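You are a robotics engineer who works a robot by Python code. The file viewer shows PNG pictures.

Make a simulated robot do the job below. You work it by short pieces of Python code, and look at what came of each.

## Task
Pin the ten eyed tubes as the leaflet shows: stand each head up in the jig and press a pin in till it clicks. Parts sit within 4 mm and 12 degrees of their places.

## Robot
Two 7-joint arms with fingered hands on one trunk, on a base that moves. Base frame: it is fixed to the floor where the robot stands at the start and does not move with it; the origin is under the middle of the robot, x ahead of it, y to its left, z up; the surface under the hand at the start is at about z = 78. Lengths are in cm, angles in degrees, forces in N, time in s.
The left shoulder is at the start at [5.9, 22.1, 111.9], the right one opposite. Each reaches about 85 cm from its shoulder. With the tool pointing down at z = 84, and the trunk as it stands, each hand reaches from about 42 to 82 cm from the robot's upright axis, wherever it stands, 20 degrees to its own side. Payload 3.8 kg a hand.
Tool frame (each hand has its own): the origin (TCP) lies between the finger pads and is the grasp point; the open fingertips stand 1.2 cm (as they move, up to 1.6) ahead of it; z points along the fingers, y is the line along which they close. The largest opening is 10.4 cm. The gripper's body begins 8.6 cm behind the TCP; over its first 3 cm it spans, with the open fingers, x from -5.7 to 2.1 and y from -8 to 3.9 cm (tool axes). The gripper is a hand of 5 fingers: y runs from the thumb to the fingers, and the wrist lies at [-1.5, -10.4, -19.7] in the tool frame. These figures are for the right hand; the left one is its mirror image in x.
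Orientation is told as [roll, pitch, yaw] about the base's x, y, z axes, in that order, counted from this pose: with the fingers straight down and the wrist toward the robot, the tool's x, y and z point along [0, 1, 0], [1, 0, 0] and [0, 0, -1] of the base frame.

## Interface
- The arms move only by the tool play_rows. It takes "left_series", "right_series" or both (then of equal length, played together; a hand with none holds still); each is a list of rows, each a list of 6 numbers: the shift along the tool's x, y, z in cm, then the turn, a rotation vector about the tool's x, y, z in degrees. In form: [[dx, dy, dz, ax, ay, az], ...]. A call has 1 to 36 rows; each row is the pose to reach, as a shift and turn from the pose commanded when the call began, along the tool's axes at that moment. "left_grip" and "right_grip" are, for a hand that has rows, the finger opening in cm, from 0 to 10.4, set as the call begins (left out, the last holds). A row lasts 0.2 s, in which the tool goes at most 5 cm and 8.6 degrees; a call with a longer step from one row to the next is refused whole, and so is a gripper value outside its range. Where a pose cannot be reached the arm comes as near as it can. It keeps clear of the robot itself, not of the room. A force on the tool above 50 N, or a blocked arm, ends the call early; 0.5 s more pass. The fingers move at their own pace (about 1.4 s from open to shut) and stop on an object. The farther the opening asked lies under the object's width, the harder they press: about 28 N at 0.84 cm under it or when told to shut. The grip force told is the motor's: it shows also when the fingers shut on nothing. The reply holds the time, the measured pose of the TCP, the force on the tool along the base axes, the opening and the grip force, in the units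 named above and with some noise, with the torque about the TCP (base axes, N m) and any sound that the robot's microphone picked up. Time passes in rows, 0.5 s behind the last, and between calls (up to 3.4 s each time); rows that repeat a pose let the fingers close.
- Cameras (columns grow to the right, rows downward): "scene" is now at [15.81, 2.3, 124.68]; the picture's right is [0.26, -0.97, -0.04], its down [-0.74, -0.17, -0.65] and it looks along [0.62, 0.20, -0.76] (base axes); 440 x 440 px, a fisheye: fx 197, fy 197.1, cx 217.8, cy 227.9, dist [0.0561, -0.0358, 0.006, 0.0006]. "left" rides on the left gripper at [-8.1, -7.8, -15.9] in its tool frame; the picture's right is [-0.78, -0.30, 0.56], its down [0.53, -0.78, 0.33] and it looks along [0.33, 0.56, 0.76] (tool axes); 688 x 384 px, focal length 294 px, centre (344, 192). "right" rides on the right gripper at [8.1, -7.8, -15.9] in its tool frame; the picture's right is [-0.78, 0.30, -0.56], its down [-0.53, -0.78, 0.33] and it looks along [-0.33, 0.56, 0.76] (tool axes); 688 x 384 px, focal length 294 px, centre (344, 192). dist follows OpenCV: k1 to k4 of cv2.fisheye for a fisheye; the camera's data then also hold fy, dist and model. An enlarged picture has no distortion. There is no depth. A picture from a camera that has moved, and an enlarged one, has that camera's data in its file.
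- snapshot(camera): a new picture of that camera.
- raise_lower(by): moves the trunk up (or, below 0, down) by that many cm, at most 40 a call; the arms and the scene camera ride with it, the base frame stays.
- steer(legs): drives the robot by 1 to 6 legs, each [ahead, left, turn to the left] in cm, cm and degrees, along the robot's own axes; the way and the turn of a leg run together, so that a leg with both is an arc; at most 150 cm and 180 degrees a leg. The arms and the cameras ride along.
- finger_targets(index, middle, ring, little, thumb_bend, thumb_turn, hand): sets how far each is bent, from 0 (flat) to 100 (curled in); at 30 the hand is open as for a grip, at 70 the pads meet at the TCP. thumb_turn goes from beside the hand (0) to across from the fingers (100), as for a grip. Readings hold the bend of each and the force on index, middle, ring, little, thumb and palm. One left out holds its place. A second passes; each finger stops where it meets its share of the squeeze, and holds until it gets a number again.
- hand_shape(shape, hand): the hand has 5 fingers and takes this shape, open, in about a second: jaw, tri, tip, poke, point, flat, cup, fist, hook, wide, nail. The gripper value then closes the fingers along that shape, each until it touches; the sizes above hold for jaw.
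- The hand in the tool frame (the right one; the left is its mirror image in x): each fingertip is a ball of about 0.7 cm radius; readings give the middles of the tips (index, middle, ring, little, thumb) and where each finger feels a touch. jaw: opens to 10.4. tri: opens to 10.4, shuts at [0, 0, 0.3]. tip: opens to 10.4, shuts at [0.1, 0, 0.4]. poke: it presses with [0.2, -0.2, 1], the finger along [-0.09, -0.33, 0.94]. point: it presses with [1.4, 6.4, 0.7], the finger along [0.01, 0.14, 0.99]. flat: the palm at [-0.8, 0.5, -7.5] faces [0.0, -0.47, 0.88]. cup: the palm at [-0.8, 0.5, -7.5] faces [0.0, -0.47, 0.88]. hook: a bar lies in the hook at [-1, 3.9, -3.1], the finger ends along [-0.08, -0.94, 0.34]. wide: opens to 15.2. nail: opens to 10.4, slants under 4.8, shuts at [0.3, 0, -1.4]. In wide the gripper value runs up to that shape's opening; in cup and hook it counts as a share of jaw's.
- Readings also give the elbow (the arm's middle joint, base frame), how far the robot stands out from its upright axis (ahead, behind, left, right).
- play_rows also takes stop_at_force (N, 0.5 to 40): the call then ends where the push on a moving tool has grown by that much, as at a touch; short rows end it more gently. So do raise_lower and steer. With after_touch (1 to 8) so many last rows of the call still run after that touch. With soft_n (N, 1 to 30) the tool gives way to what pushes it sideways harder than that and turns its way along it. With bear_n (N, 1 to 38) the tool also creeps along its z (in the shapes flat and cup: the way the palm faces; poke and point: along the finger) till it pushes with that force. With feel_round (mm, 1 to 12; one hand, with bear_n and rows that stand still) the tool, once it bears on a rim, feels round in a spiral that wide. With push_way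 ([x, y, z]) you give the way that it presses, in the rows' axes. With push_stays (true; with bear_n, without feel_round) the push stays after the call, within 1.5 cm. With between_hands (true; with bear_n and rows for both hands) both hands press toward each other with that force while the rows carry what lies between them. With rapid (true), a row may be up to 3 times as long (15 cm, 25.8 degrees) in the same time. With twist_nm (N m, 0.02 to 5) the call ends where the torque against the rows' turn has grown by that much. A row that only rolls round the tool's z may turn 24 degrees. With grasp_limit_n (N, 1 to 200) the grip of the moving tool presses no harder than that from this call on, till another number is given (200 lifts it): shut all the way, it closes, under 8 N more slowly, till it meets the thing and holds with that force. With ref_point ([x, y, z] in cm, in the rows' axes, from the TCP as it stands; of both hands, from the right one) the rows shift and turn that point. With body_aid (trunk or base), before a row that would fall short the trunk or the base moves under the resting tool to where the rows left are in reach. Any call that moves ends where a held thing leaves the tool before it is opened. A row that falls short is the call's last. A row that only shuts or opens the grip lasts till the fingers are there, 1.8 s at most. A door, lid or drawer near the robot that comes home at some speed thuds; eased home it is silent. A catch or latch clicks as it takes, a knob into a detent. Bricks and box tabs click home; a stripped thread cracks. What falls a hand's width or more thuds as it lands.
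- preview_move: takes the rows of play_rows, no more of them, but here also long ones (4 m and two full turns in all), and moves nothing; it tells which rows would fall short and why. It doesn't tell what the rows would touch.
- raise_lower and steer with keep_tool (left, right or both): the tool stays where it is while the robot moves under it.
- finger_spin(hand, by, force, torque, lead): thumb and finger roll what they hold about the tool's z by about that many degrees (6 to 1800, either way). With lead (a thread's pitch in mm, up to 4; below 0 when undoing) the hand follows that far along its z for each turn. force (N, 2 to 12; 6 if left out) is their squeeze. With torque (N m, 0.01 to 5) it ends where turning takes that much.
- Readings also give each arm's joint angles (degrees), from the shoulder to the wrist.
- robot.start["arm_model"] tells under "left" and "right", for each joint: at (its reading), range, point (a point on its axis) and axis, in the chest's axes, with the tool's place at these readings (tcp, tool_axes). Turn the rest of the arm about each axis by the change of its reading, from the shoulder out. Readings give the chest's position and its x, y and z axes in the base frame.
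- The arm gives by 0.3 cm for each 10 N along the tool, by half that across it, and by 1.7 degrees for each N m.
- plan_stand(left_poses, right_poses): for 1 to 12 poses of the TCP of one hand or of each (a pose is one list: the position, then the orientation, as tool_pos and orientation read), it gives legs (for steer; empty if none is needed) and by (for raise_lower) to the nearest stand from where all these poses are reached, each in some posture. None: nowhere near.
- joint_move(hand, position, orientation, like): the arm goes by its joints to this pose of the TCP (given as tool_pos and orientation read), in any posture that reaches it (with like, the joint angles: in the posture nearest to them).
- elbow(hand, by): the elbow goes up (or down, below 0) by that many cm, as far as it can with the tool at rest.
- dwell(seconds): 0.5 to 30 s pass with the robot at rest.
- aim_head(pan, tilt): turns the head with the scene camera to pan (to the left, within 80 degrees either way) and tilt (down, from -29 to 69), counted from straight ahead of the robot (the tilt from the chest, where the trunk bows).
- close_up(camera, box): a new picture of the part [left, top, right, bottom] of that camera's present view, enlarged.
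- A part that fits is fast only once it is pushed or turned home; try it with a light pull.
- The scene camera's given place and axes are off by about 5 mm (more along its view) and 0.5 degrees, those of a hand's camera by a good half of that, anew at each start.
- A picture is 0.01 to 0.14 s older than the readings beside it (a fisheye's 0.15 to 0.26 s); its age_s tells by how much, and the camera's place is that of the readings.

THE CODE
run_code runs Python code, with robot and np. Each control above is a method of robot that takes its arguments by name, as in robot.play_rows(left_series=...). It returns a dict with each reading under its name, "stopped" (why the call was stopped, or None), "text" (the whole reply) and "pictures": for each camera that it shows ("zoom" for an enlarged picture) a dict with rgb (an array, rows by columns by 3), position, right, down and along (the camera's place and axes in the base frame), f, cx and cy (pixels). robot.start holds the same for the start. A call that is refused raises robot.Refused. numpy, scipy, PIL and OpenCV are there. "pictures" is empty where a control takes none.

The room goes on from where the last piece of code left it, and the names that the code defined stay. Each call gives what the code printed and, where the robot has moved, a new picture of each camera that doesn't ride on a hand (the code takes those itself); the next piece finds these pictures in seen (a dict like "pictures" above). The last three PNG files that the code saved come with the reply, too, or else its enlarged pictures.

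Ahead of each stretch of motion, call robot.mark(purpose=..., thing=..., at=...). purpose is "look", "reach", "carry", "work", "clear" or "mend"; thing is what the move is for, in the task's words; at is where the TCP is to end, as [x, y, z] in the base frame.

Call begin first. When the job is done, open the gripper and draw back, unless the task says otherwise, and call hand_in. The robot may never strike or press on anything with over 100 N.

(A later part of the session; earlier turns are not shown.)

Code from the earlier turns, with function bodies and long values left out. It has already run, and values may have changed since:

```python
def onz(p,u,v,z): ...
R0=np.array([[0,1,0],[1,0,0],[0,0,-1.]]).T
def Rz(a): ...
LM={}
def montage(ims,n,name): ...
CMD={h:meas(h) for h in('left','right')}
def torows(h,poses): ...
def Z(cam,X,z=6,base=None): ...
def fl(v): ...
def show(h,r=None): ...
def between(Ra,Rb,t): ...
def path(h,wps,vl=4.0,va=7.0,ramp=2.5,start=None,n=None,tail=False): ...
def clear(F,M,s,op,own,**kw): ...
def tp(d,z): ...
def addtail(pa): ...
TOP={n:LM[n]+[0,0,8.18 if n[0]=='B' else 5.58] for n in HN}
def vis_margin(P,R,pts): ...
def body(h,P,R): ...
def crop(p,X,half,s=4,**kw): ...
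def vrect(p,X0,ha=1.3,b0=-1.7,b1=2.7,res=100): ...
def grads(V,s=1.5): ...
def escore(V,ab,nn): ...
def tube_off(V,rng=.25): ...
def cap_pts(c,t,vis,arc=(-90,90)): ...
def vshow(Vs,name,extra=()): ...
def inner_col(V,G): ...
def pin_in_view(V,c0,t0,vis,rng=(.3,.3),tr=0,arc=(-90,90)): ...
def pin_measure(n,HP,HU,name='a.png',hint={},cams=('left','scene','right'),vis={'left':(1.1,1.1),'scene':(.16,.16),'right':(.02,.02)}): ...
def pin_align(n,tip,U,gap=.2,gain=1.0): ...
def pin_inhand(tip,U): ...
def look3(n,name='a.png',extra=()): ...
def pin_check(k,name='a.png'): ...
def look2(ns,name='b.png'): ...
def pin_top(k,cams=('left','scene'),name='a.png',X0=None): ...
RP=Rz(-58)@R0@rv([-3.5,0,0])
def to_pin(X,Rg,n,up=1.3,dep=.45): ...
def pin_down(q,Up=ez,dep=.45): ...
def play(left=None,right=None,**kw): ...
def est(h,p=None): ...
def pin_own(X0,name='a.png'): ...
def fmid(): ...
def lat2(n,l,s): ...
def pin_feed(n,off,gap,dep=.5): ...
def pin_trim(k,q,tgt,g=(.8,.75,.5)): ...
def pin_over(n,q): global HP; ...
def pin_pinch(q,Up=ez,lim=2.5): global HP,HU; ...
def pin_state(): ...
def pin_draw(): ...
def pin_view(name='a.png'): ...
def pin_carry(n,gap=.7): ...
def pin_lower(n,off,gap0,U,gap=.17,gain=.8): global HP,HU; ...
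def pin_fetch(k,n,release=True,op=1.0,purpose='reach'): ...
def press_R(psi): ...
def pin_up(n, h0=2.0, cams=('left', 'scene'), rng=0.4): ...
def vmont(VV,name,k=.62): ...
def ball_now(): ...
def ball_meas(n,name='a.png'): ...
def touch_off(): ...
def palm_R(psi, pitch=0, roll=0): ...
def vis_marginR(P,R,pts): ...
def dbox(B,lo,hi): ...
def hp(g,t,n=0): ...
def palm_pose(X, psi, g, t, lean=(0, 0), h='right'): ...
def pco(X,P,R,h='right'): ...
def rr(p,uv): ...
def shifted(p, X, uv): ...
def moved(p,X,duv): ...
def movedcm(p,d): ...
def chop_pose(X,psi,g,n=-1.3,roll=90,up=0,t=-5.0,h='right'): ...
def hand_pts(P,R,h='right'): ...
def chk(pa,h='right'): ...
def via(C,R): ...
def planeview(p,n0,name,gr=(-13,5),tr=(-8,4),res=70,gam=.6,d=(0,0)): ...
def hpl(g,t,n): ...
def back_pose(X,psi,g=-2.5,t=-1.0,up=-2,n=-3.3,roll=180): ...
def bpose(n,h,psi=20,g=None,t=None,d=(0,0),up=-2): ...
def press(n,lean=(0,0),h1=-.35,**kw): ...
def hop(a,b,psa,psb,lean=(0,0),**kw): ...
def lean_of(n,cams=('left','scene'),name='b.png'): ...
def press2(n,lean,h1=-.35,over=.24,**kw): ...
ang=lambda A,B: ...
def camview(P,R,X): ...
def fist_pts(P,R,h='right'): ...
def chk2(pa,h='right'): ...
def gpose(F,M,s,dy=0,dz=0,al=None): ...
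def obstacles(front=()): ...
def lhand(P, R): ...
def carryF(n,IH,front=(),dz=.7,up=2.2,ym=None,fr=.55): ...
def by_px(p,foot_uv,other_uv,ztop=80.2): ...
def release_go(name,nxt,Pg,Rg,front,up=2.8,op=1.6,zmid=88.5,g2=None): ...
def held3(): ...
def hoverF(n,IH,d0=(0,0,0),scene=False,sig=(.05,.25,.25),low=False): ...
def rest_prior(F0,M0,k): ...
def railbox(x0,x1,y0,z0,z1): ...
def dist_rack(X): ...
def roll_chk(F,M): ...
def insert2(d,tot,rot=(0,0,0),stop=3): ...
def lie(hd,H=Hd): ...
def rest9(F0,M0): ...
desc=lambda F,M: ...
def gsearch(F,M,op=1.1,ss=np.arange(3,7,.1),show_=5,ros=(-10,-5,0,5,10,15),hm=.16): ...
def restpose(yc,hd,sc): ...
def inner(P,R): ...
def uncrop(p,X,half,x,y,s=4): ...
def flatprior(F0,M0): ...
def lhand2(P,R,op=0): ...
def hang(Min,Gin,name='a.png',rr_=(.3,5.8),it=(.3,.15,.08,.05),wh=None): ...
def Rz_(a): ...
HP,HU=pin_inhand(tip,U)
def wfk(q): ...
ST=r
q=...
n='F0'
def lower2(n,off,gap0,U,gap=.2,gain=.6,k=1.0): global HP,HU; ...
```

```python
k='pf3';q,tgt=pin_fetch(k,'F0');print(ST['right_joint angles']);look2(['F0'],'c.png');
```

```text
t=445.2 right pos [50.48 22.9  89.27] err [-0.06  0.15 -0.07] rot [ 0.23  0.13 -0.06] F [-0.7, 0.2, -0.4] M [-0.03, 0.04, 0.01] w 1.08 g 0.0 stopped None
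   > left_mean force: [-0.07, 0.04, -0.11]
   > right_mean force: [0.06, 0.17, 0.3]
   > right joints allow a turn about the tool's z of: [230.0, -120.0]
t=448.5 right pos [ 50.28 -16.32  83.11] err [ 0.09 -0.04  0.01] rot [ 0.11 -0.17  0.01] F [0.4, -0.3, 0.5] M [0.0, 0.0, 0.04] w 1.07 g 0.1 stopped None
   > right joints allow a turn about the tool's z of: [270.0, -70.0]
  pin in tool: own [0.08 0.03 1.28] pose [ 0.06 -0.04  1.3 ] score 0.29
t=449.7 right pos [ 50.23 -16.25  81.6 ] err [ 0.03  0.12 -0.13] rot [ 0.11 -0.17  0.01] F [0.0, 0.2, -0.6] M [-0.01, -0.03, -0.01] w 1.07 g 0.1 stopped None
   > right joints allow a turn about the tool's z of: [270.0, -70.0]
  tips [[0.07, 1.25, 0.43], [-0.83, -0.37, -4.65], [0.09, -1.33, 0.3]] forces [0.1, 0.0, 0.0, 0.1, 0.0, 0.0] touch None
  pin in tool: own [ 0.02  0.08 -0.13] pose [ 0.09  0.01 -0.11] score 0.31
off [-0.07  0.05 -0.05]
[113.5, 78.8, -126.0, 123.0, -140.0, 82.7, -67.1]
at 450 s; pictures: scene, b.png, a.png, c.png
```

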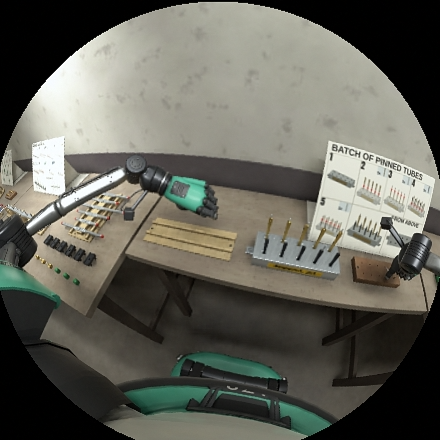

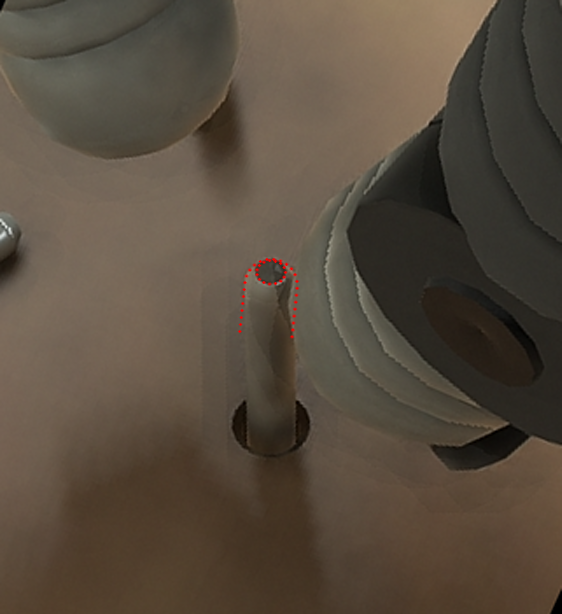

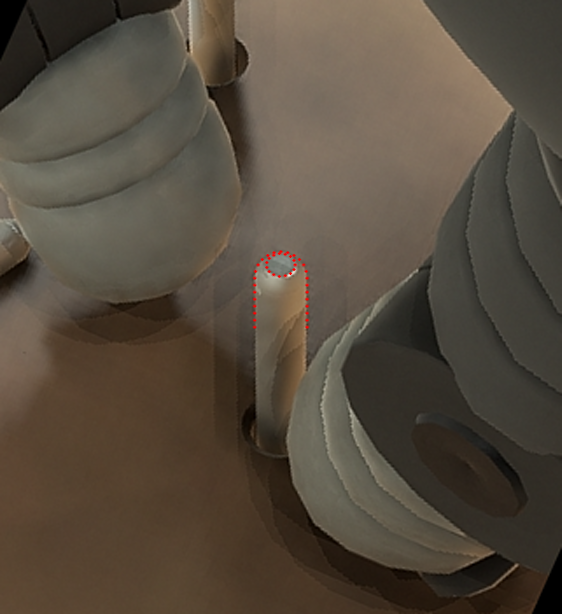

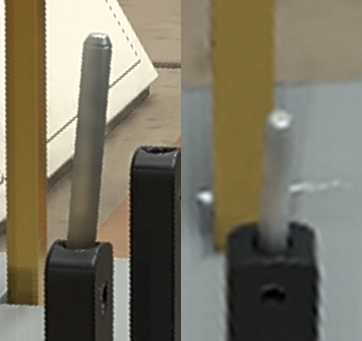

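```python
q=q+[.04,0,0]
def grab_go(n,q):
    pin_pinch(q);f=ST['right_finger forces']
    if min(f[0],f[4])<.8: return
    if not pin_draw(): pin_view();return
    t_=robot.preview_move(right_series=torows('right',[(CMD['right'][0]+[0,.3,2.7],RP),(np.array([50,-3,90.6]),RP),(np.array([50,2,93.1]),RP),(TOP[n]+[0,0,5],RP),(TOP[n]+[0,0,1.7],RP)]))['text'].split('\n')[0];print(t_)
    if t_.startswith('every'): return pin_over(n,q)
n='F1';res_=grab_go(n,q)
```

```text
t=451.0 right pos [ 50.23 -16.27  81.63] err [ 0.03  0.1  -0.1 ] rot [ 0.11 -0.17  0.01] F [0.7, -1.3, 0.9] M [-0.01, 0.0, -0.03] w 0.01 g 2.2 stopped None
   > left_mean force: [0.0, 0.06, 0.0]
   > right_mean force: [0.01, -0.05, 0.42]
   > right joints allow a turn about the tool's z of: [270.0, -70.0]
  tips [[0.39, 0.42, 0.42], [-0.88, -0.42, -5.1], [-0.03, -0.96, 0.27]] forces [3.7, 0.0, 0.0, 0.0, 3.1, 0.0] touch [[0.12, 0.07, 0.38], None, None, None, [0.0, -0.34, 0.22]]
  pin off the middle -0.12, tips apart 1.45, crossed 0.42
t=452.0 right pos [ 50.19 -16.26  83.04] err [-0.01  0.11  0.01] rot [ 0.11 -0.17  0.01] F [0.6, -0.3, -0.1] M [-0.02, 0.01, -0.03] w 0.01 g 2.2 stopped None
   > right joints allow a turn about the tool's z of: [270.0, -70.0]
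  tips [[0.39, 0.42, 0.42], [-0.91, -0.35, -5.22], [-0.03, -0.96, 0.27]] forces [3.2, 0.0, 0.1, 0.0, 3.3, 0.1] touch [[0.15, -0.2, 0.38], None, None, None, [-0.06, -0.26, 0.36]]
  pin off the middle -0.14, tips apart 1.45, crossed 0.42
every row is in reach
t=455.5 right pos [50.52 18.24 90.72] err [-0.07  0.07  0.04] rot [ 0.11 -0.17  0.01] F [0.6, 0.6, 0.6] M [0.01, 0.02, -0.01] w 0.01 g 2.5 stopped None
   > right joints allow a turn about the tool's z of: [240.0, -110.0]
  tips [[0.39, 0.42, 0.42], [-0.93, -0.43, -5.29], [0.13, -1.11, 0.32]] forces [3.1, 0.1, 0.0, 0.0, 3.1, 0.0] touch [[0.12, -0.08, 0.44], None, None, None, [0.09, -0.33, 0.41]]
  pin off the middle -0.16, tips apart 1.56, crossed 0.26
  left: tube off -0.167 dw 0.005 pin lateral -0.126 b 0.87 tilt 0.2 score 0.426
  scene: tube off 0.013 dw -0.045 pin lateral -0.244 b 0.59 tilt -0.3 score 0.180
  right: tube off -0.070 dw 0.010 pin lateral -0.164 b 0.32 tilt -0.9 score 0.295
  res [-2.6, -0.1, 0.5, 1.0, 0.5, 2.6, 0.4, 1.2, 0.2, 0.2, -0.0, -0.2]
  tip-bore [0.147, 0.197, 0.877] axis [-0.007, -0.023, 1.0] top-pred [0.08 0.02 0.07]
at 456 s; pictures: scene, a.png
```

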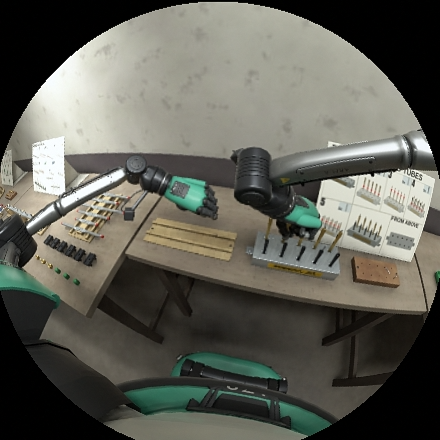

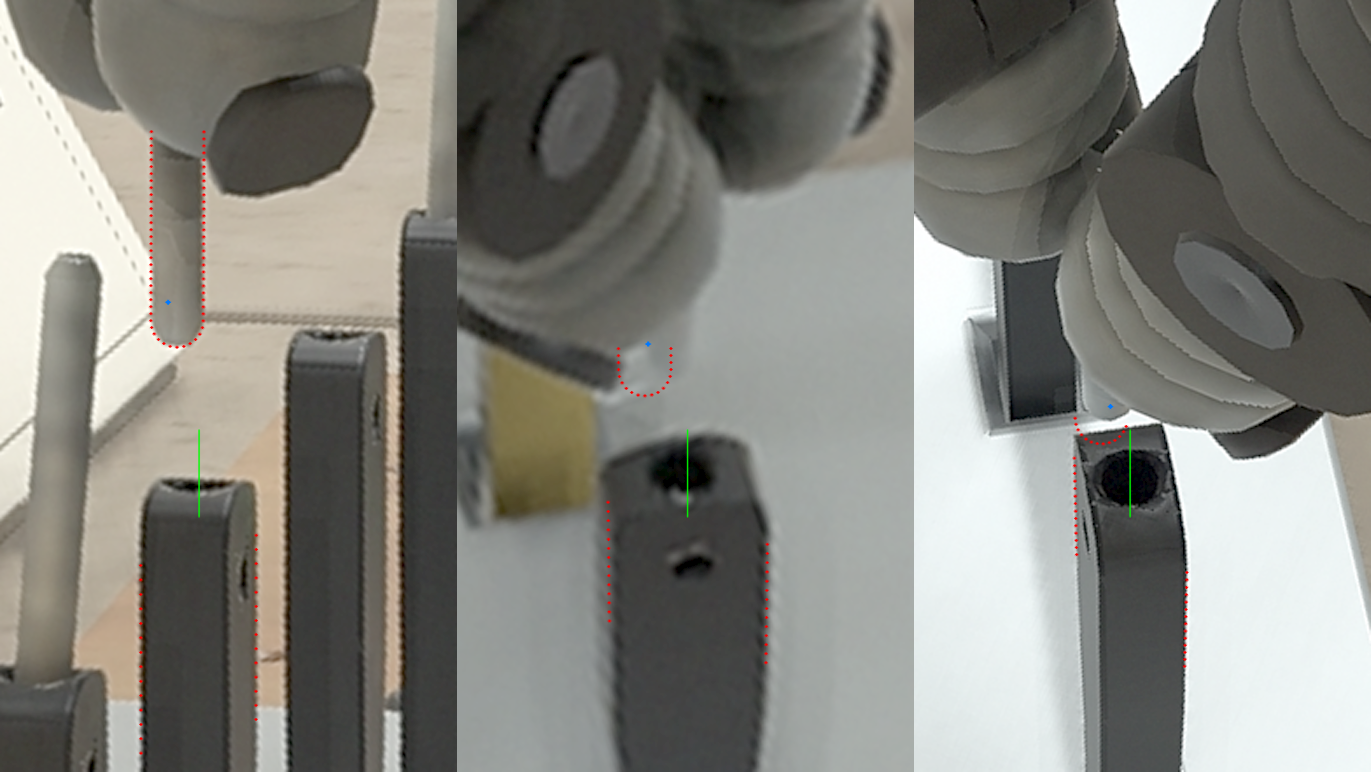

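```python
tip,U,Vs=lower2(n,(.13,.03),.80,(0,0,1),gap=.17,k=.75)
```

```text
t=456.7 right pos [50.5  18.18 90.01] err [ 0.01  0.03 -0.04] rot [ 0.11 -0.17  0.01] F [-0.3, -0.2, -0.2] M [-0.02, -0.03, 0.01] w 0.01 g 2.8 stopped None
   > right joints allow a turn about the tool's z of: [230.0, -110.0]
  tips [[0.39, 0.42, 0.42], [-0.93, -0.43, -5.29], [0.13, -1.11, 0.32]] forces [3.1, 0.0, 0.1, 0.0, 3.1, 0.0] touch [[0.14, -0.12, 0.36], None, None, None, [0.06, -0.25, 0.41]]
  left: tube off -0.167 dw 0.005 pin lateral -0.010 b 0.15 tilt 1.0 score 0.393
  scene: tube off 0.005 dw -0.040 pin lateral 0.226 b 0.34 tilt 0.6 score 0.221
  right: tube off -0.107 dw 0.005 pin lateral -0.192 b 0.47 tilt 4.9 score 0.202
  res [-2.3, 0.1, -0.1, 0.7, -0.4, 2.1, -0.5, -0.1, -0.3, -0.3, -0.3, 0.9]
  tip-bore [0.107, -0.287, 0.066] axis [-0.034, 0.109, 0.993] top-pred [-0.   -0.02 -0.09]
at 457 s; pictures: scene, a.png
```

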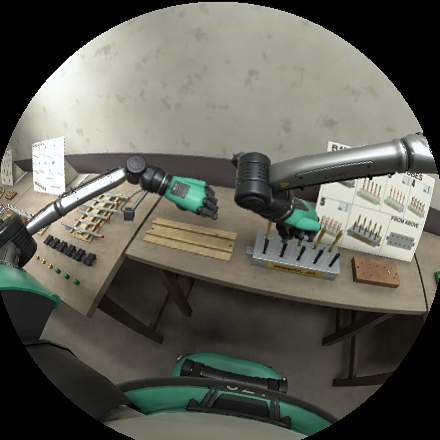

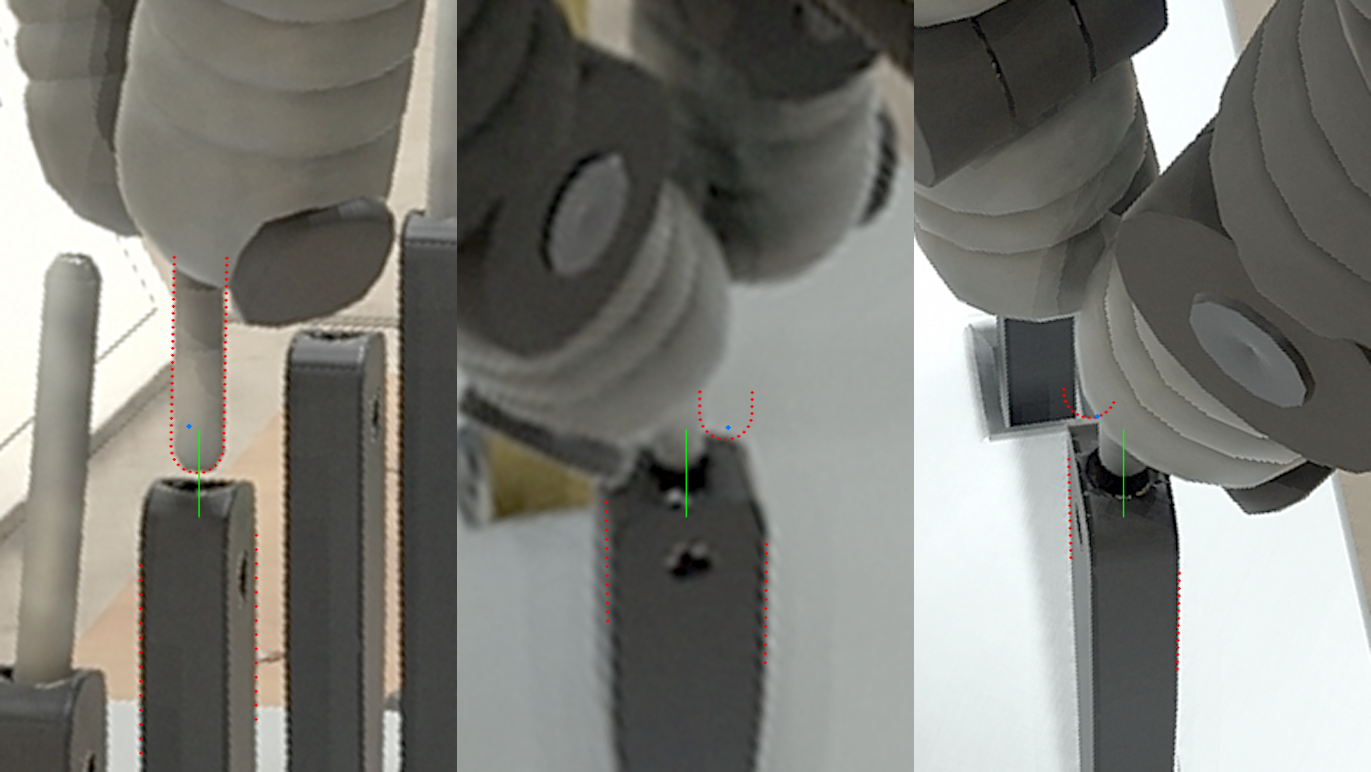

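```python
Vs=pin_feed(n,(.015,.01),.08,dep=.52)
```

```text
t=458.1 right pos [50.41 18.24 89.48] err [-0.07  0.1   0.03] rot [ 0.11 -0.17  0.01] F [0.5, 1.0, 1.3] M [0.01, 0.0, 0.01] w 0.01 g 2.5 stopped None
   > right joints allow a turn about the tool's z of: [230.0, -110.0]
  tips [[0.39, 0.42, 0.42], [-0.93, -0.43, -5.29], [0.11, -0.89, 0.34]] forces [3.5, 0.0, 0.0, 0.0, 3.6, 0.1] touch [[0.15, 0.03, 0.36], None, None, None, [0.08, -0.31, 0.35]]
  depth 0.49
[np.float64(-0.02), np.float64(0.02), np.float64(0.03)]
at 458 s; pictures: scene, a.png
```

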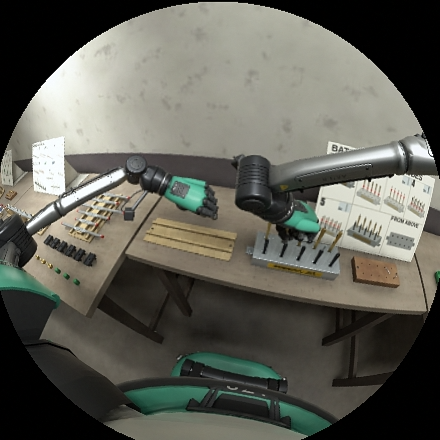

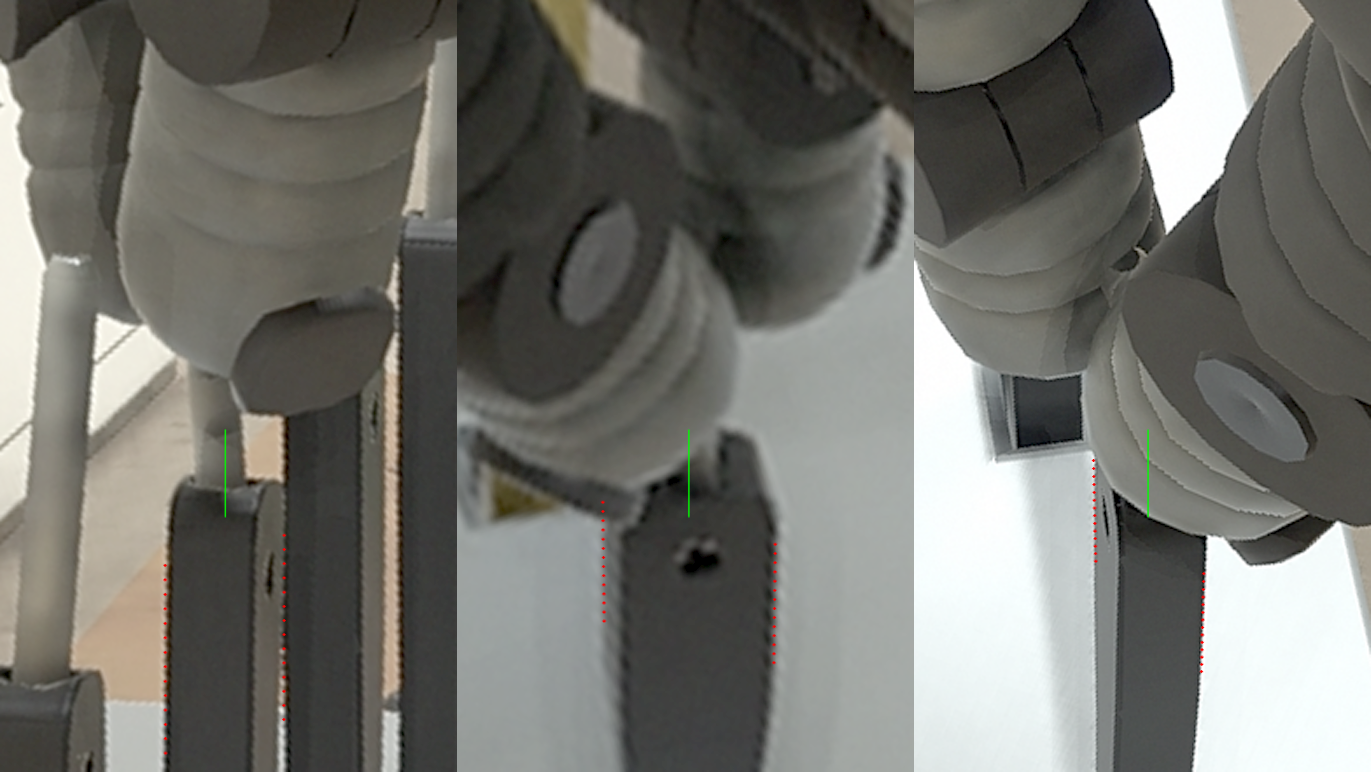

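```python
k='pf4';q,tgt=pin_fetch(k,'F1');print(ST['right_joint angles']);look2(['F1'],'c.png');
```

```text
t=459.6 right pos [50.44 18.19 89.41] err [-0.04  0.05 -0.04] rot [ 0.11 -0.17  0.01] F [0.4, -0.8, 0.5] M [0.01, 0.03, 0.01] w 1.05 g 0.1 stopped None
   > left_mean force: [-0.13, 0.09, 0.23]
   > right_mean force: [-0.14, 0.18, 0.78]
   > right joints allow a turn about the tool's z of: [230.0, -110.0]
t=462.8 right pos [ 50.11 -19.15  83.17] err [-0.01  0.13  0.07] rot [ 0.11 -0.17  0.01] F [-1.4, 0.9, 0.2] M [-0.01, -0.03, 0.01] w 1.04 g 0.1 stopped None
   > right joints allow a turn about the tool's z of: [280.0, -70.0]
  pin in tool: own [0.09 0.07 1.33] pose [0.05 0.03 1.34] score 0.28
t=463.9 right pos [ 50.32 -19.4   81.64] err [ 0.16  0.02 -0.05] rot [ 0.11 -0.17  0.01] F [-0.2, -0.3, -1.3] M [-0.01, 0.0, -0.03] w 1.04 g 0.1 stopped None
   > right joints allow a turn about the tool's z of: [280.0, -70.0]
  tips [[0.09, 1.24, 0.39], [-0.9, -0.44, -4.7], [0.03, -1.29, 0.34]] forces [0.1, 0.0, 0.0, 0.1, 0.1, 0.0] touch None
  pin in tool: own [-0.   -0.13 -0.11] pose [ 0.06 -0.09 -0.09] score 0.34
off [-0.09 -0.16 -0.03]
[117.8, 83.1, -129.3, 121.1, -140.6, 79.6, -72.1]
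at 464 s; pictures: scene, b.png, a.png, c.png
```

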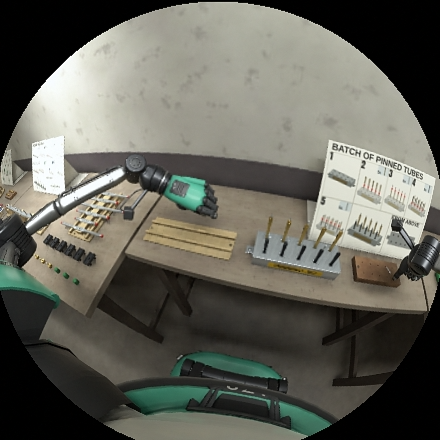

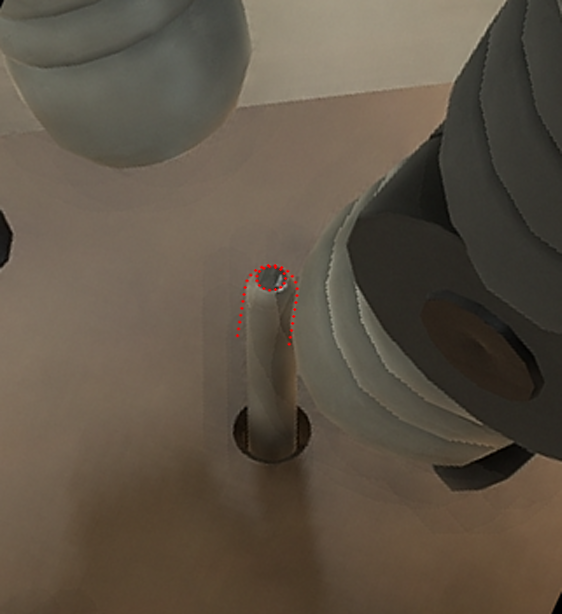

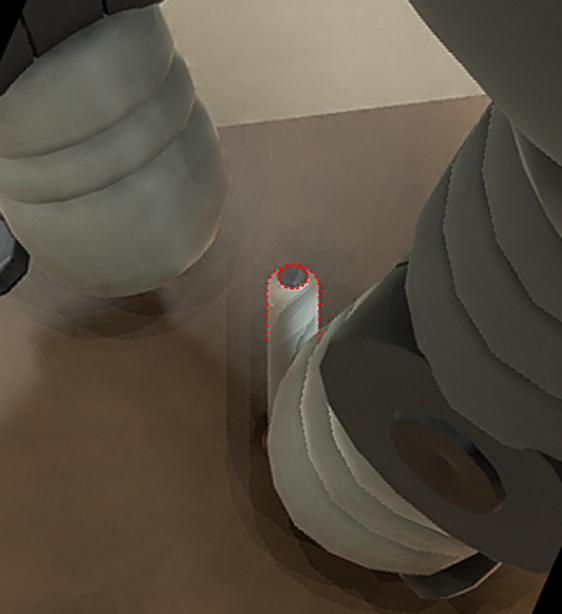

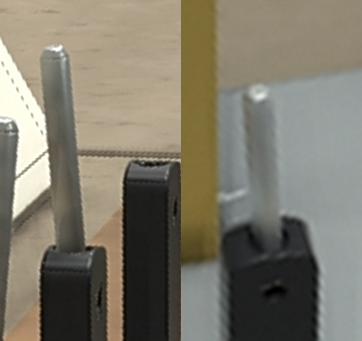

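```python
q=pin_trim(k,q,tgt,g=(.85,.55,.3))
```

```text
t=464.4 right pos [ 50.17 -19.45  81.74] err [ 0.12 -0.06  0.05] rot [ 0.11 -0.17  0.01] F [-0.1, 0.9, 0.7] M [0.02, -0.03, 0.01] w 1.04 g 0.1 stopped None
   > right joints allow a turn about the tool's z of: [280.0, -70.0]
  pin in tool: own [ 0.14 -0.03 -0.09] pose [ 0.15 -0.05 -0.08] score 0.34
off [ 0.05 -0.06 -0.02]
at 464 s; pictures: scene, b.png
```

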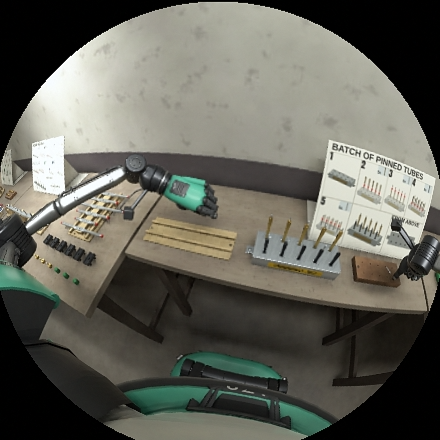

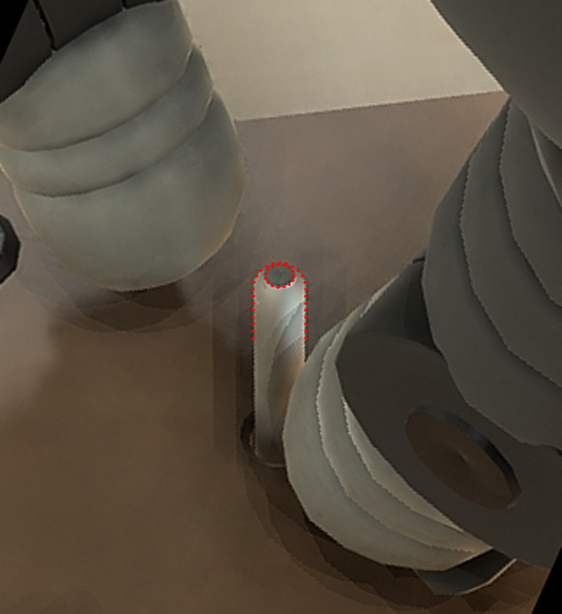

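```python
LPc=np.array([52.63,-17.2,80.43]);lp_r=Z('right',LPc,4)
n='F2';res_=grab_go(n,q)
lp_s=Z('scene',LPc,14);lp_l=Z('left',LPc,6)
ln=[(np.array([53.65,-16.6,80.43]),np.array([51.62,-17.8,80.43]))]
montage([crop(p,LPc,2.6,lines=ln) for p in (lp_r,lp_s,lp_l)],3,'b.png')
```

```text
t=465.4 right pos [ 50.16 -19.46  81.73] err [ 0.11 -0.07  0.04] rot [ 0.11 -0.17  0.01] F [-1.1, 1.5, -0.3] M [0.02, 0.01, -0.02] w 0.15 g 2.8 stopped None
   > left_mean force: [-0.01, 0.16, -0.12]
   > right_mean force: [-0.13, 0.33, 0.04]
   > right joints allow a turn about the tool's z of: [280.0, -70.0]
  tips [[0.11, 0.79, 0.4], [-0.82, -0.32, -4.78], [-0.01, -0.66, 0.22]] forces [1.7, 0.0, 0.1, 0.1, 2.8, 0.0] touch [[0.22, 0.2, 0.24], None, None, None, [0.11, -0.15, 0.37]]
  pin off the middle 0.12, tips apart 1.47, crossed 0.12
t=466.5 right pos [ 49.88 -19.33  83.06] err [-0.17  0.06  0.07] rot [ 0.11 -0.17  0.01] F [1.1, 0.4, -0.8] M [0.0, 0.01, 0.01] w 0.05 g 2.5 stopped None
   > right joints allow a turn about the tool's z of: [280.0, -70.0]
  tips [[0.11, 0.79, 0.4], [-0.74, -0.32, -5.21], [0.03, -0.62, 0.31]] forces [2.2, 0.0, 0.0, 0.0, 2.2, 0.0] touch [[0.25, 0.25, 0.26], None, None, None, [0.18, 0.02, 0.36]]
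  pin off the middle 0.15, tips apart 1.42, crossed 0.08
every row is in reach
t=470.0 right pos [50.33 13.91 90.65] err [ 0.08  0.1  -0.04] rot [ 0.11 -0.17  0.01] F [-0.8, -0.5, 0.4] M [-0.04, 0.03, 0.03] w 0.05 g 2.2 stopped None
   > right joints allow a turn about the tool's z of: [240.0, -110.0]
  tips [[0.11, 0.79, 0.4], [-0.74, -0.32, -5.21], [0.03, -0.62, 0.31]] forces [2.0, 0.1, 0.1, 0.0, 2.1, 0.0] touch [[0.21, 0.33, 0.41], None, None, None, [0.24, 0.04, 0.36]]
  pin off the middle 0.15, tips apart 1.42, crossed 0.08
  left: tube off -0.142 dw 0.015 pin lateral -0.223 b 0.79 tilt -1.8 score 0.376
  scene: tube off 0.008 dw 0.025 pin lateral -0.009 b 0.72 tilt -0.6 score 0.166
  right: tube off -0.015 dw 0.000 pin lateral -0.183 b 0.40 tilt -1.2 score 0.323
  res [2.0, -0.0, 1.0, -0.5, -0.0, -1.1, 0.6, 2.3, 0.3, -0.2, 0.1, 0.3]
  tip-bore [0.191, -0.061, 0.75] axis [0.012, 0.029, 1.0] top-pred [ 0.16  0.02 -0.05]
at 470 s; pictures: scene, a.png, b.png
```

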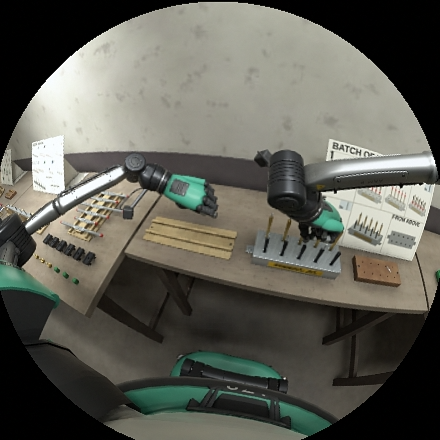

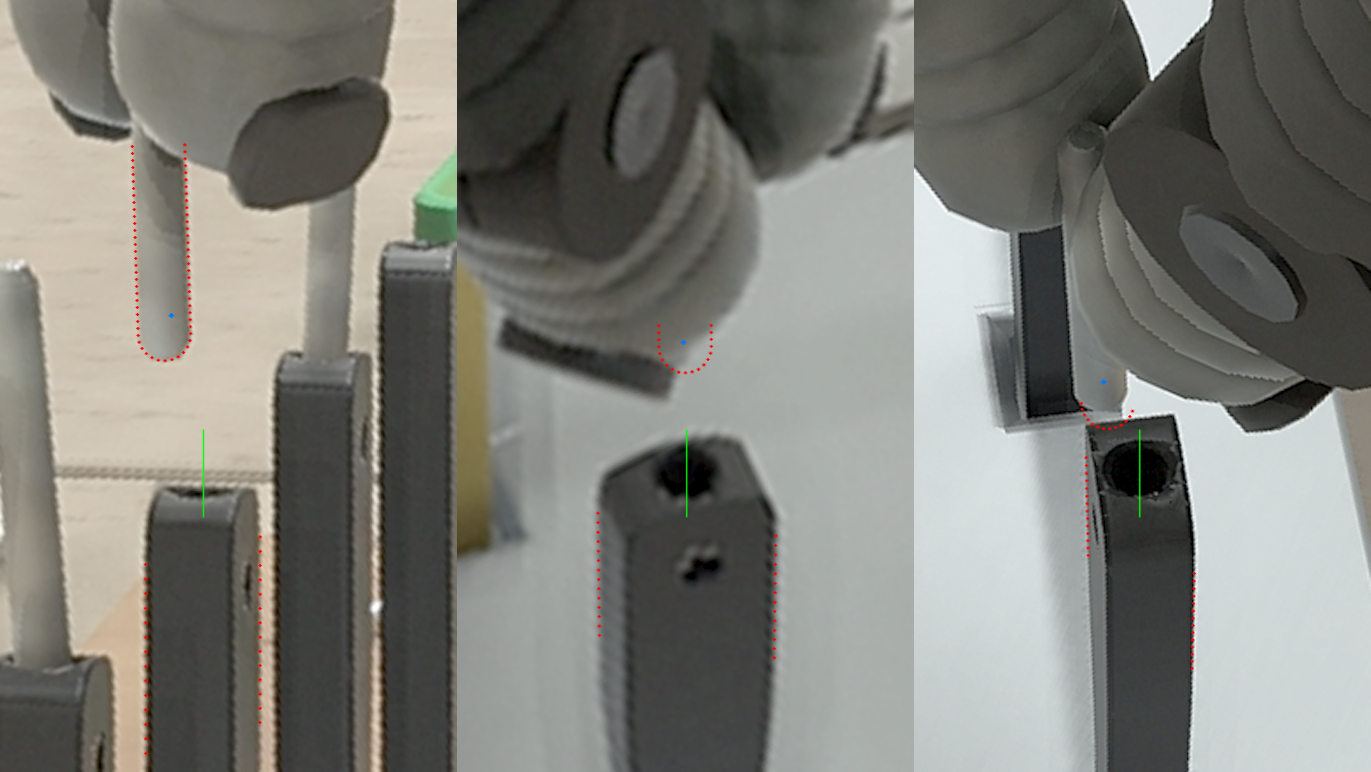

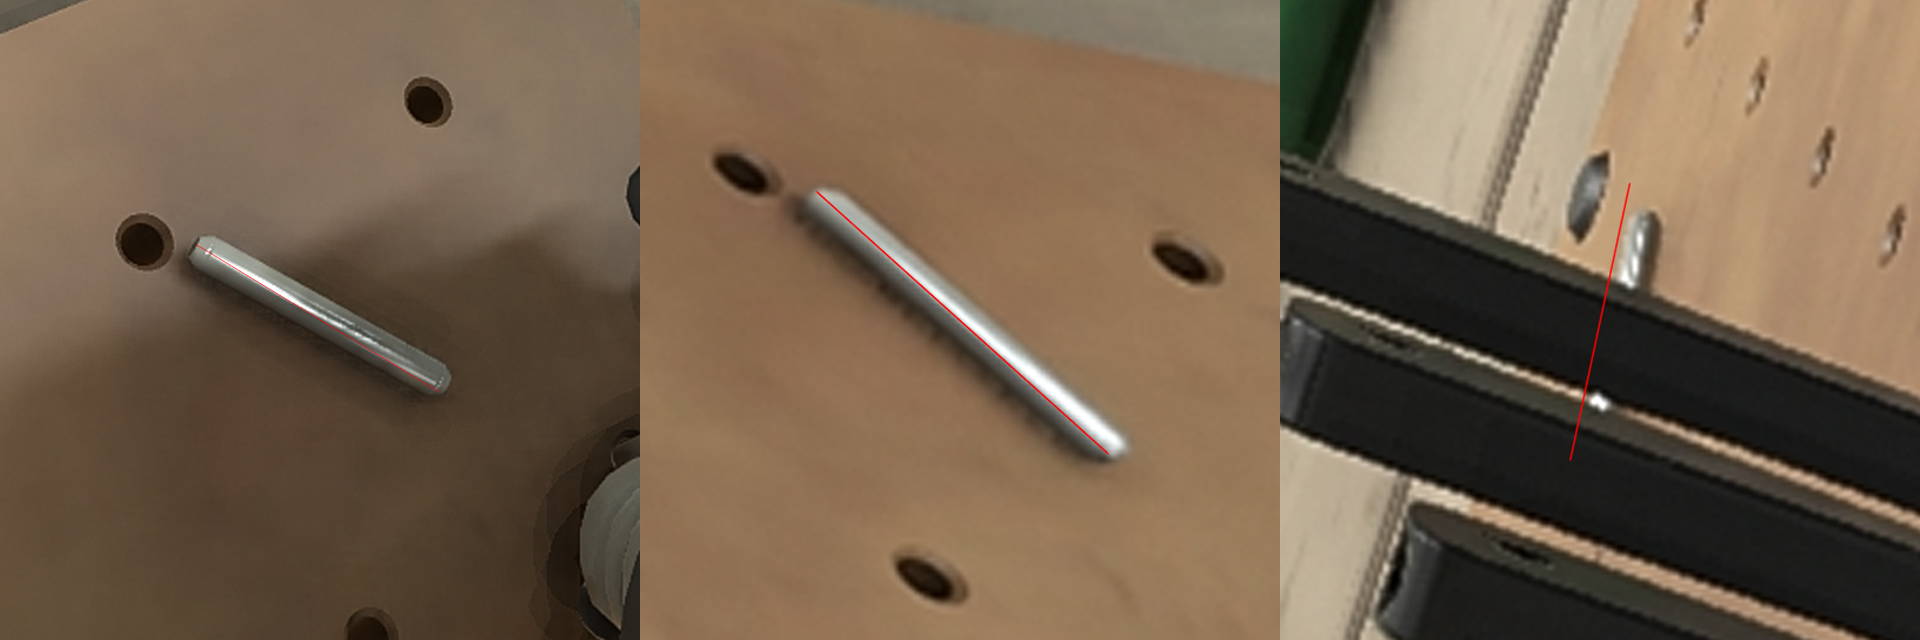

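```python
tip,U,Vs=lower2(n,(.225,-.04),.77,(.03,0,1),gap=.2,k=.8,gain=.5)
```

```text
t=471.0 right pos [50.02 13.96 90.13] err [-0.01  0.11  0.01] rot [0.28 0.21 0.15] F [-0.2, -0.4, -0.5] M [0.03, 0.0, 0.02] w 0.05 g 2.3 stopped None
   > right joints allow a turn about the tool's z of: [230.0, -110.0]
  tips [[0.11, 0.79, 0.4], [-0.74, -0.32, -5.21], [0.03, -0.62, 0.31]] forces [2.0, 0.1, 0.0, 0.0, 2.0, 0.0] touch [[0.19, 0.28, 0.28], None, None, None, [0.18, -0.02, 0.45]]
  left: tube off -0.137 dw 0.015 pin lateral 0.021 b 0.24 tilt -1.5 score 0.390
  scene: tube off 0.000 dw 0.020 pin lateral 0.305 b 0.32 tilt -0.7 score 0.174
  right: tube off -0.042 dw -0.045 pin lateral -0.143 b 0.46 tilt 1.2 score 0.200
  res [-1.7, 0.1, -0.0, 0.3, -0.1, 1.5, 0.1, 0.0, -0.4, -0.3, -0.2, 1.3]
  tip-bore [0.063, -0.382, 0.147] axis [0.003, 0.156, 0.988] top-pred [ 0.   -0.03 -0.1 ]
at 471 s; pictures: scene, a.png
```

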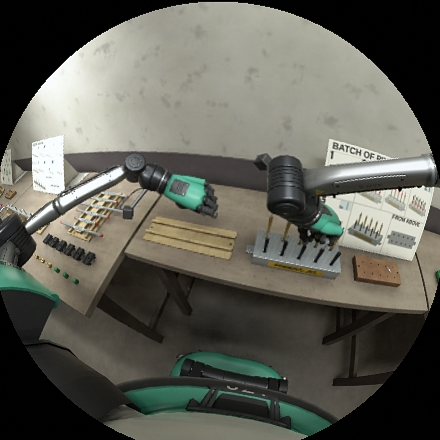

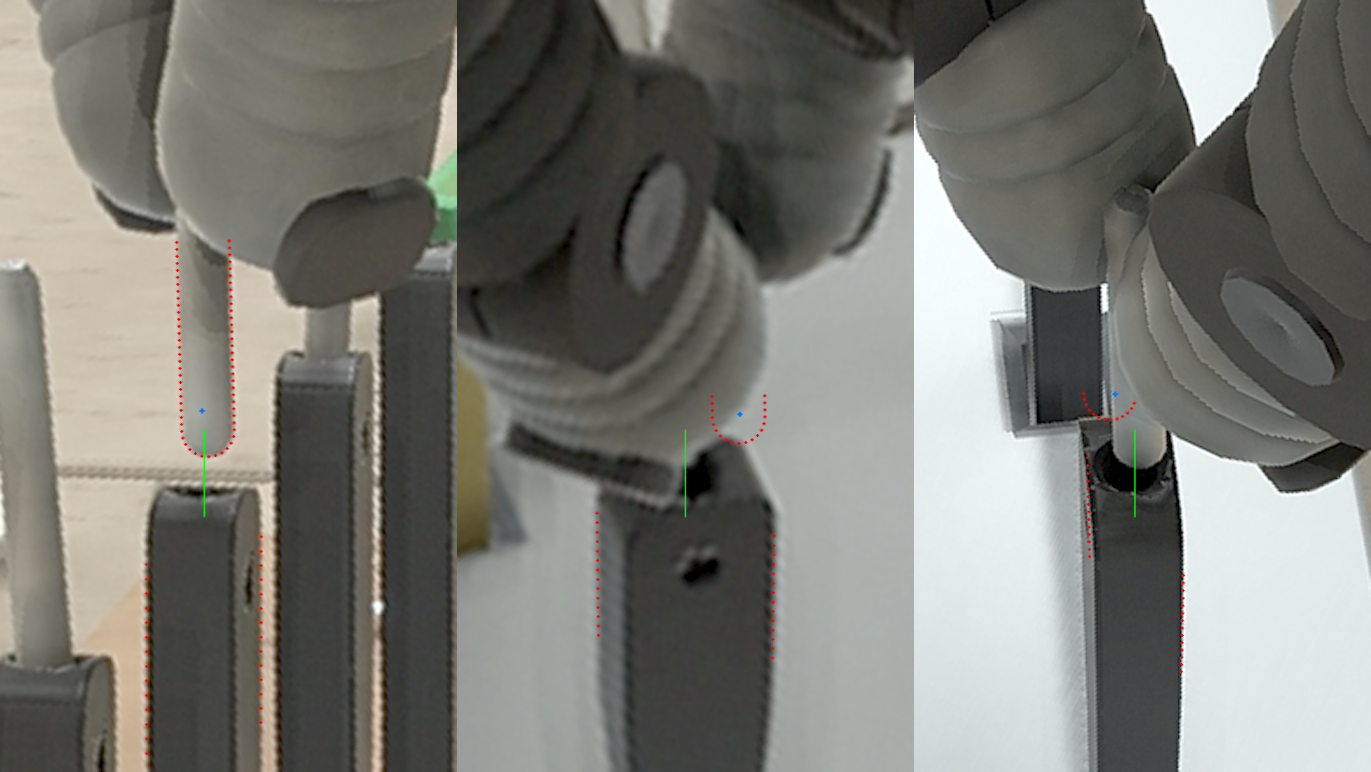

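```python
Vs=pin_feed(n,(-.025,.05),.2,dep=.52)
```

```text
t=472.4 right pos [50.09 13.94 89.42] err [0.03 0.14 0.02] rot [ 0.2   0.16 -0.05] F [0.1, 0.2, 1.8] M [0.03, 0.04, -0.02] w 0.06 g 2.4 stopped None
   > right joints allow a turn about the tool's z of: [230.0, -110.0]
  tips [[0.11, 0.79, 0.4], [-0.74, -0.32, -5.21], [0.03, -0.62, 0.31]] forces [2.3, 0.0, 0.1, 0.0, 2.3, 0.0] touch [[0.24, 0.34, 0.29], None, None, None, [0.13, 0.06, 0.49]]
  depth 0.52
[np.float64(-0.25), np.float64(-0.06), np.float64(-0.05)]
at 472 s; pictures: scene, a.png
```

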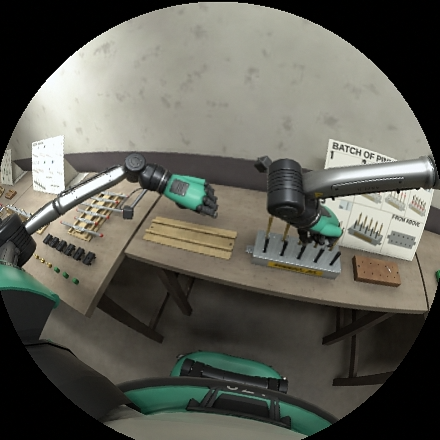

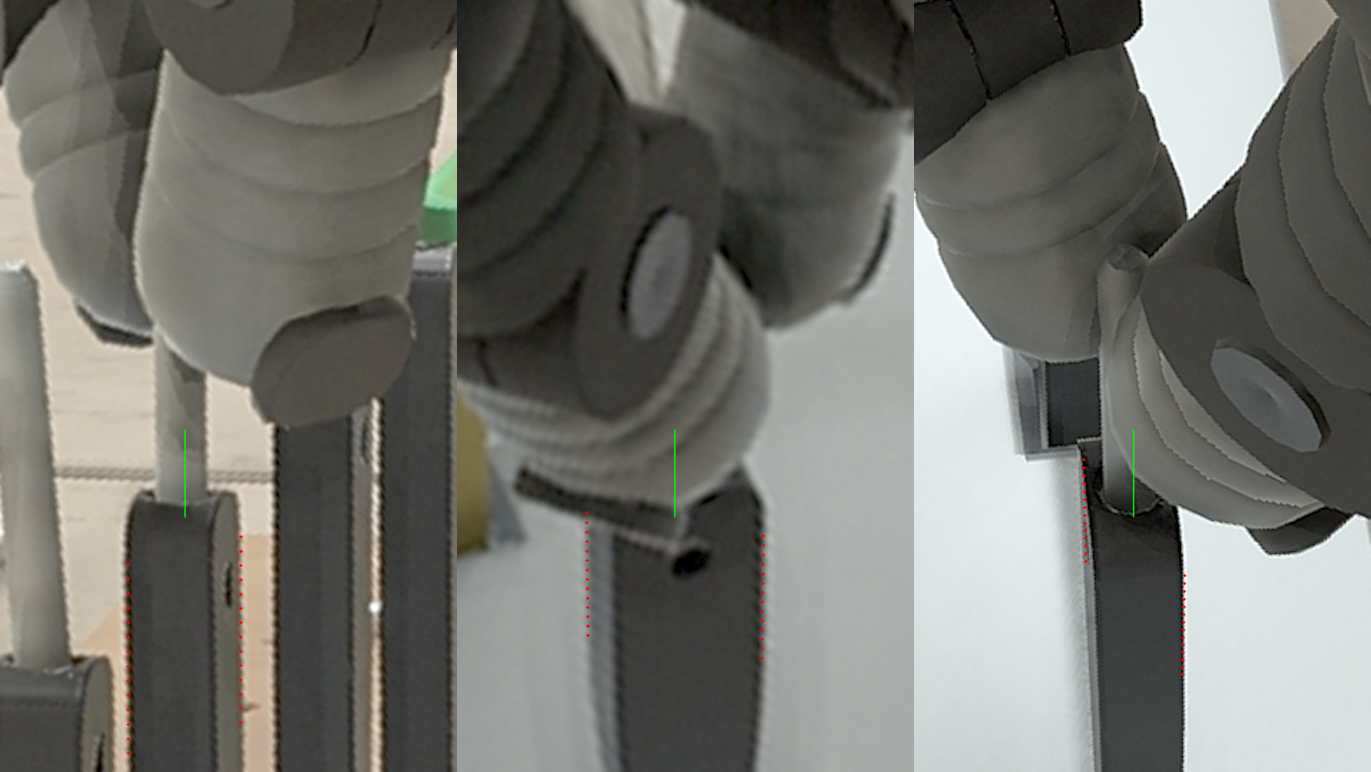

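```python
A_=onz(lp_r,*uncrop(lp_r,LPc,2.6,195,248),80.43);B_=onz(lp_r,*uncrop(lp_r,LPc,2.6,449,383),80.43);print(A_,B_,np.linalg.norm(A_-B_))
for nm,xy in (('pb3',(144,241)),('pb4',(428,101))): print(nm,onz(lp_r,*uncrop(lp_r,LPc,2.6,*xy),80.28)-LM[nm])
uP=(A_-B_)/np.linalg.norm(A_-B_);psN=np.degrees(np.arctan2(uP[1],uP[0]))-90;RN=Rz(psN)@R0;GN=A_-.62*uP;print(psN,GN)
NC=np.array([.3,0,-1.4]);PN=GN-RN@NC
Pc,Rc=CMD['right']
robot.mark(purpose='clear',thing='pin',at=fl(Pc+[0,0,2.5]))
r=play(right=[CMD['right']],right_grip=1.0)
pa=path('right',[(Pc+[0,0,1.9],Rc),(np.array([50,11.5,92.3]),between(Rc,RN,.2)),(np.array([50,3,92.2]),between(Rc,RN,.6)),(np.array([51,-6,90]),RN),(PN+[0,0,8],RN)],vl=4.2)
t_=robot.preview_move(right_series=torows('right',pa))['text'].split('\n')[0];print(t_)
robot.mark(purpose='reach',thing='pin lying on the block',at=fl(PN))
r=play(right=pa)
r=robot.hand_shape(shape='nail',hand='right');ST=r;print(r['right_fingertips'],r['right_joint angles'])
pa=path('right',[(PN+[0,0,3.2],RN)],vl=.95,tail=True);print(len(pa))
r=play(right=pa,right_grip=1.3);print(r['right_fingertips'],r['right_bend'])
look2(['F2'],'c.png');
P,R=est('right');T=[P+R@np.array(t) for t in r['right_fingertips']];print(T[0],T[4])
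ln=[(A_,B_)]
montage([crop(Z(c,GN+[0,0,1.5],z),GN+[0,0,1.5],3.2,lines=ln,circles=[(T[0],.7),(T[4],.7)]) for c,z in (('right',3.5),('scene',13),('left',6))],3,'a.png')
```

```text
[ 53.62 -16.58  80.43] [ 51.63 -17.92  80.43] 2.404505012518334
pb3 [-0.    0.02 -1.5 ]
pb4 [ 0.    0.04 -1.5 ]
-55.94756054689377 [ 53.11 -16.93  80.43]
t=474.0 right pos [50.18 13.95 89.28] err [ 0.12  0.15 -0.12] rot [0.23 0.3  0.14] F [0.1, -1.2, 0.6] M [0.04, 0.01, -0.01] w 0.9 g 0.1 stopped None
   > left_mean force: [-0.17, 0.12, 0.05]
   > right_mean force: [0.06, -0.06, 0.44]
   > right joints allow a turn about the tool's z of: [230.0, -110.0]
every row is in reach
t=476.6 right pos [ 52.91 -17.07  87.03] err [0.05 0.02 0.  ] rot [ 0.08  0.06 -0.05] F [0.1, -0.1, 0.0] M [-0.04, 0.0, -0.03] w 0.9 g 0.0 stopped None
   > right joints allow a turn about the tool's z of: [280.0, -60.0]
[[0.01, 5.85, 0.2], [-0.85, -0.42, -4.74], [-2.52, -0.8, -5.49], [-3.74, -0.82, -6.2], [-0.04, -5.76, 0.14]] [125.0, 79.3, -125.7, 119.1, -128.6, 83.3, -79.3]
9
t=480.0 right pos [ 52.81 -17.03  82.12] err [-0.05  0.06 -0.11] rot [-0.    0.   -0.05] F [0.2, -0.4, 0.2] M [0.02, 0.01, -0.01] w 1.5 g 0.0 stopped None
   > right joints allow a turn about the tool's z of: [280.0, -60.0]
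[[0.31, 1.31, -1.28], [-0.89, -0.42, -4.74], [-2.52, -0.65, -5.65], [-3.61, -0.76, -6.12], [0.15, -1.67, -1.55]] [73.0, 93.0, 95.0, 96.0, 50.0, 100.0]
[ 53.87 -17.95  83.47] [ 52.07 -15.57  83.73]
at 480 s; pictures: scene, c.png, a.png
```

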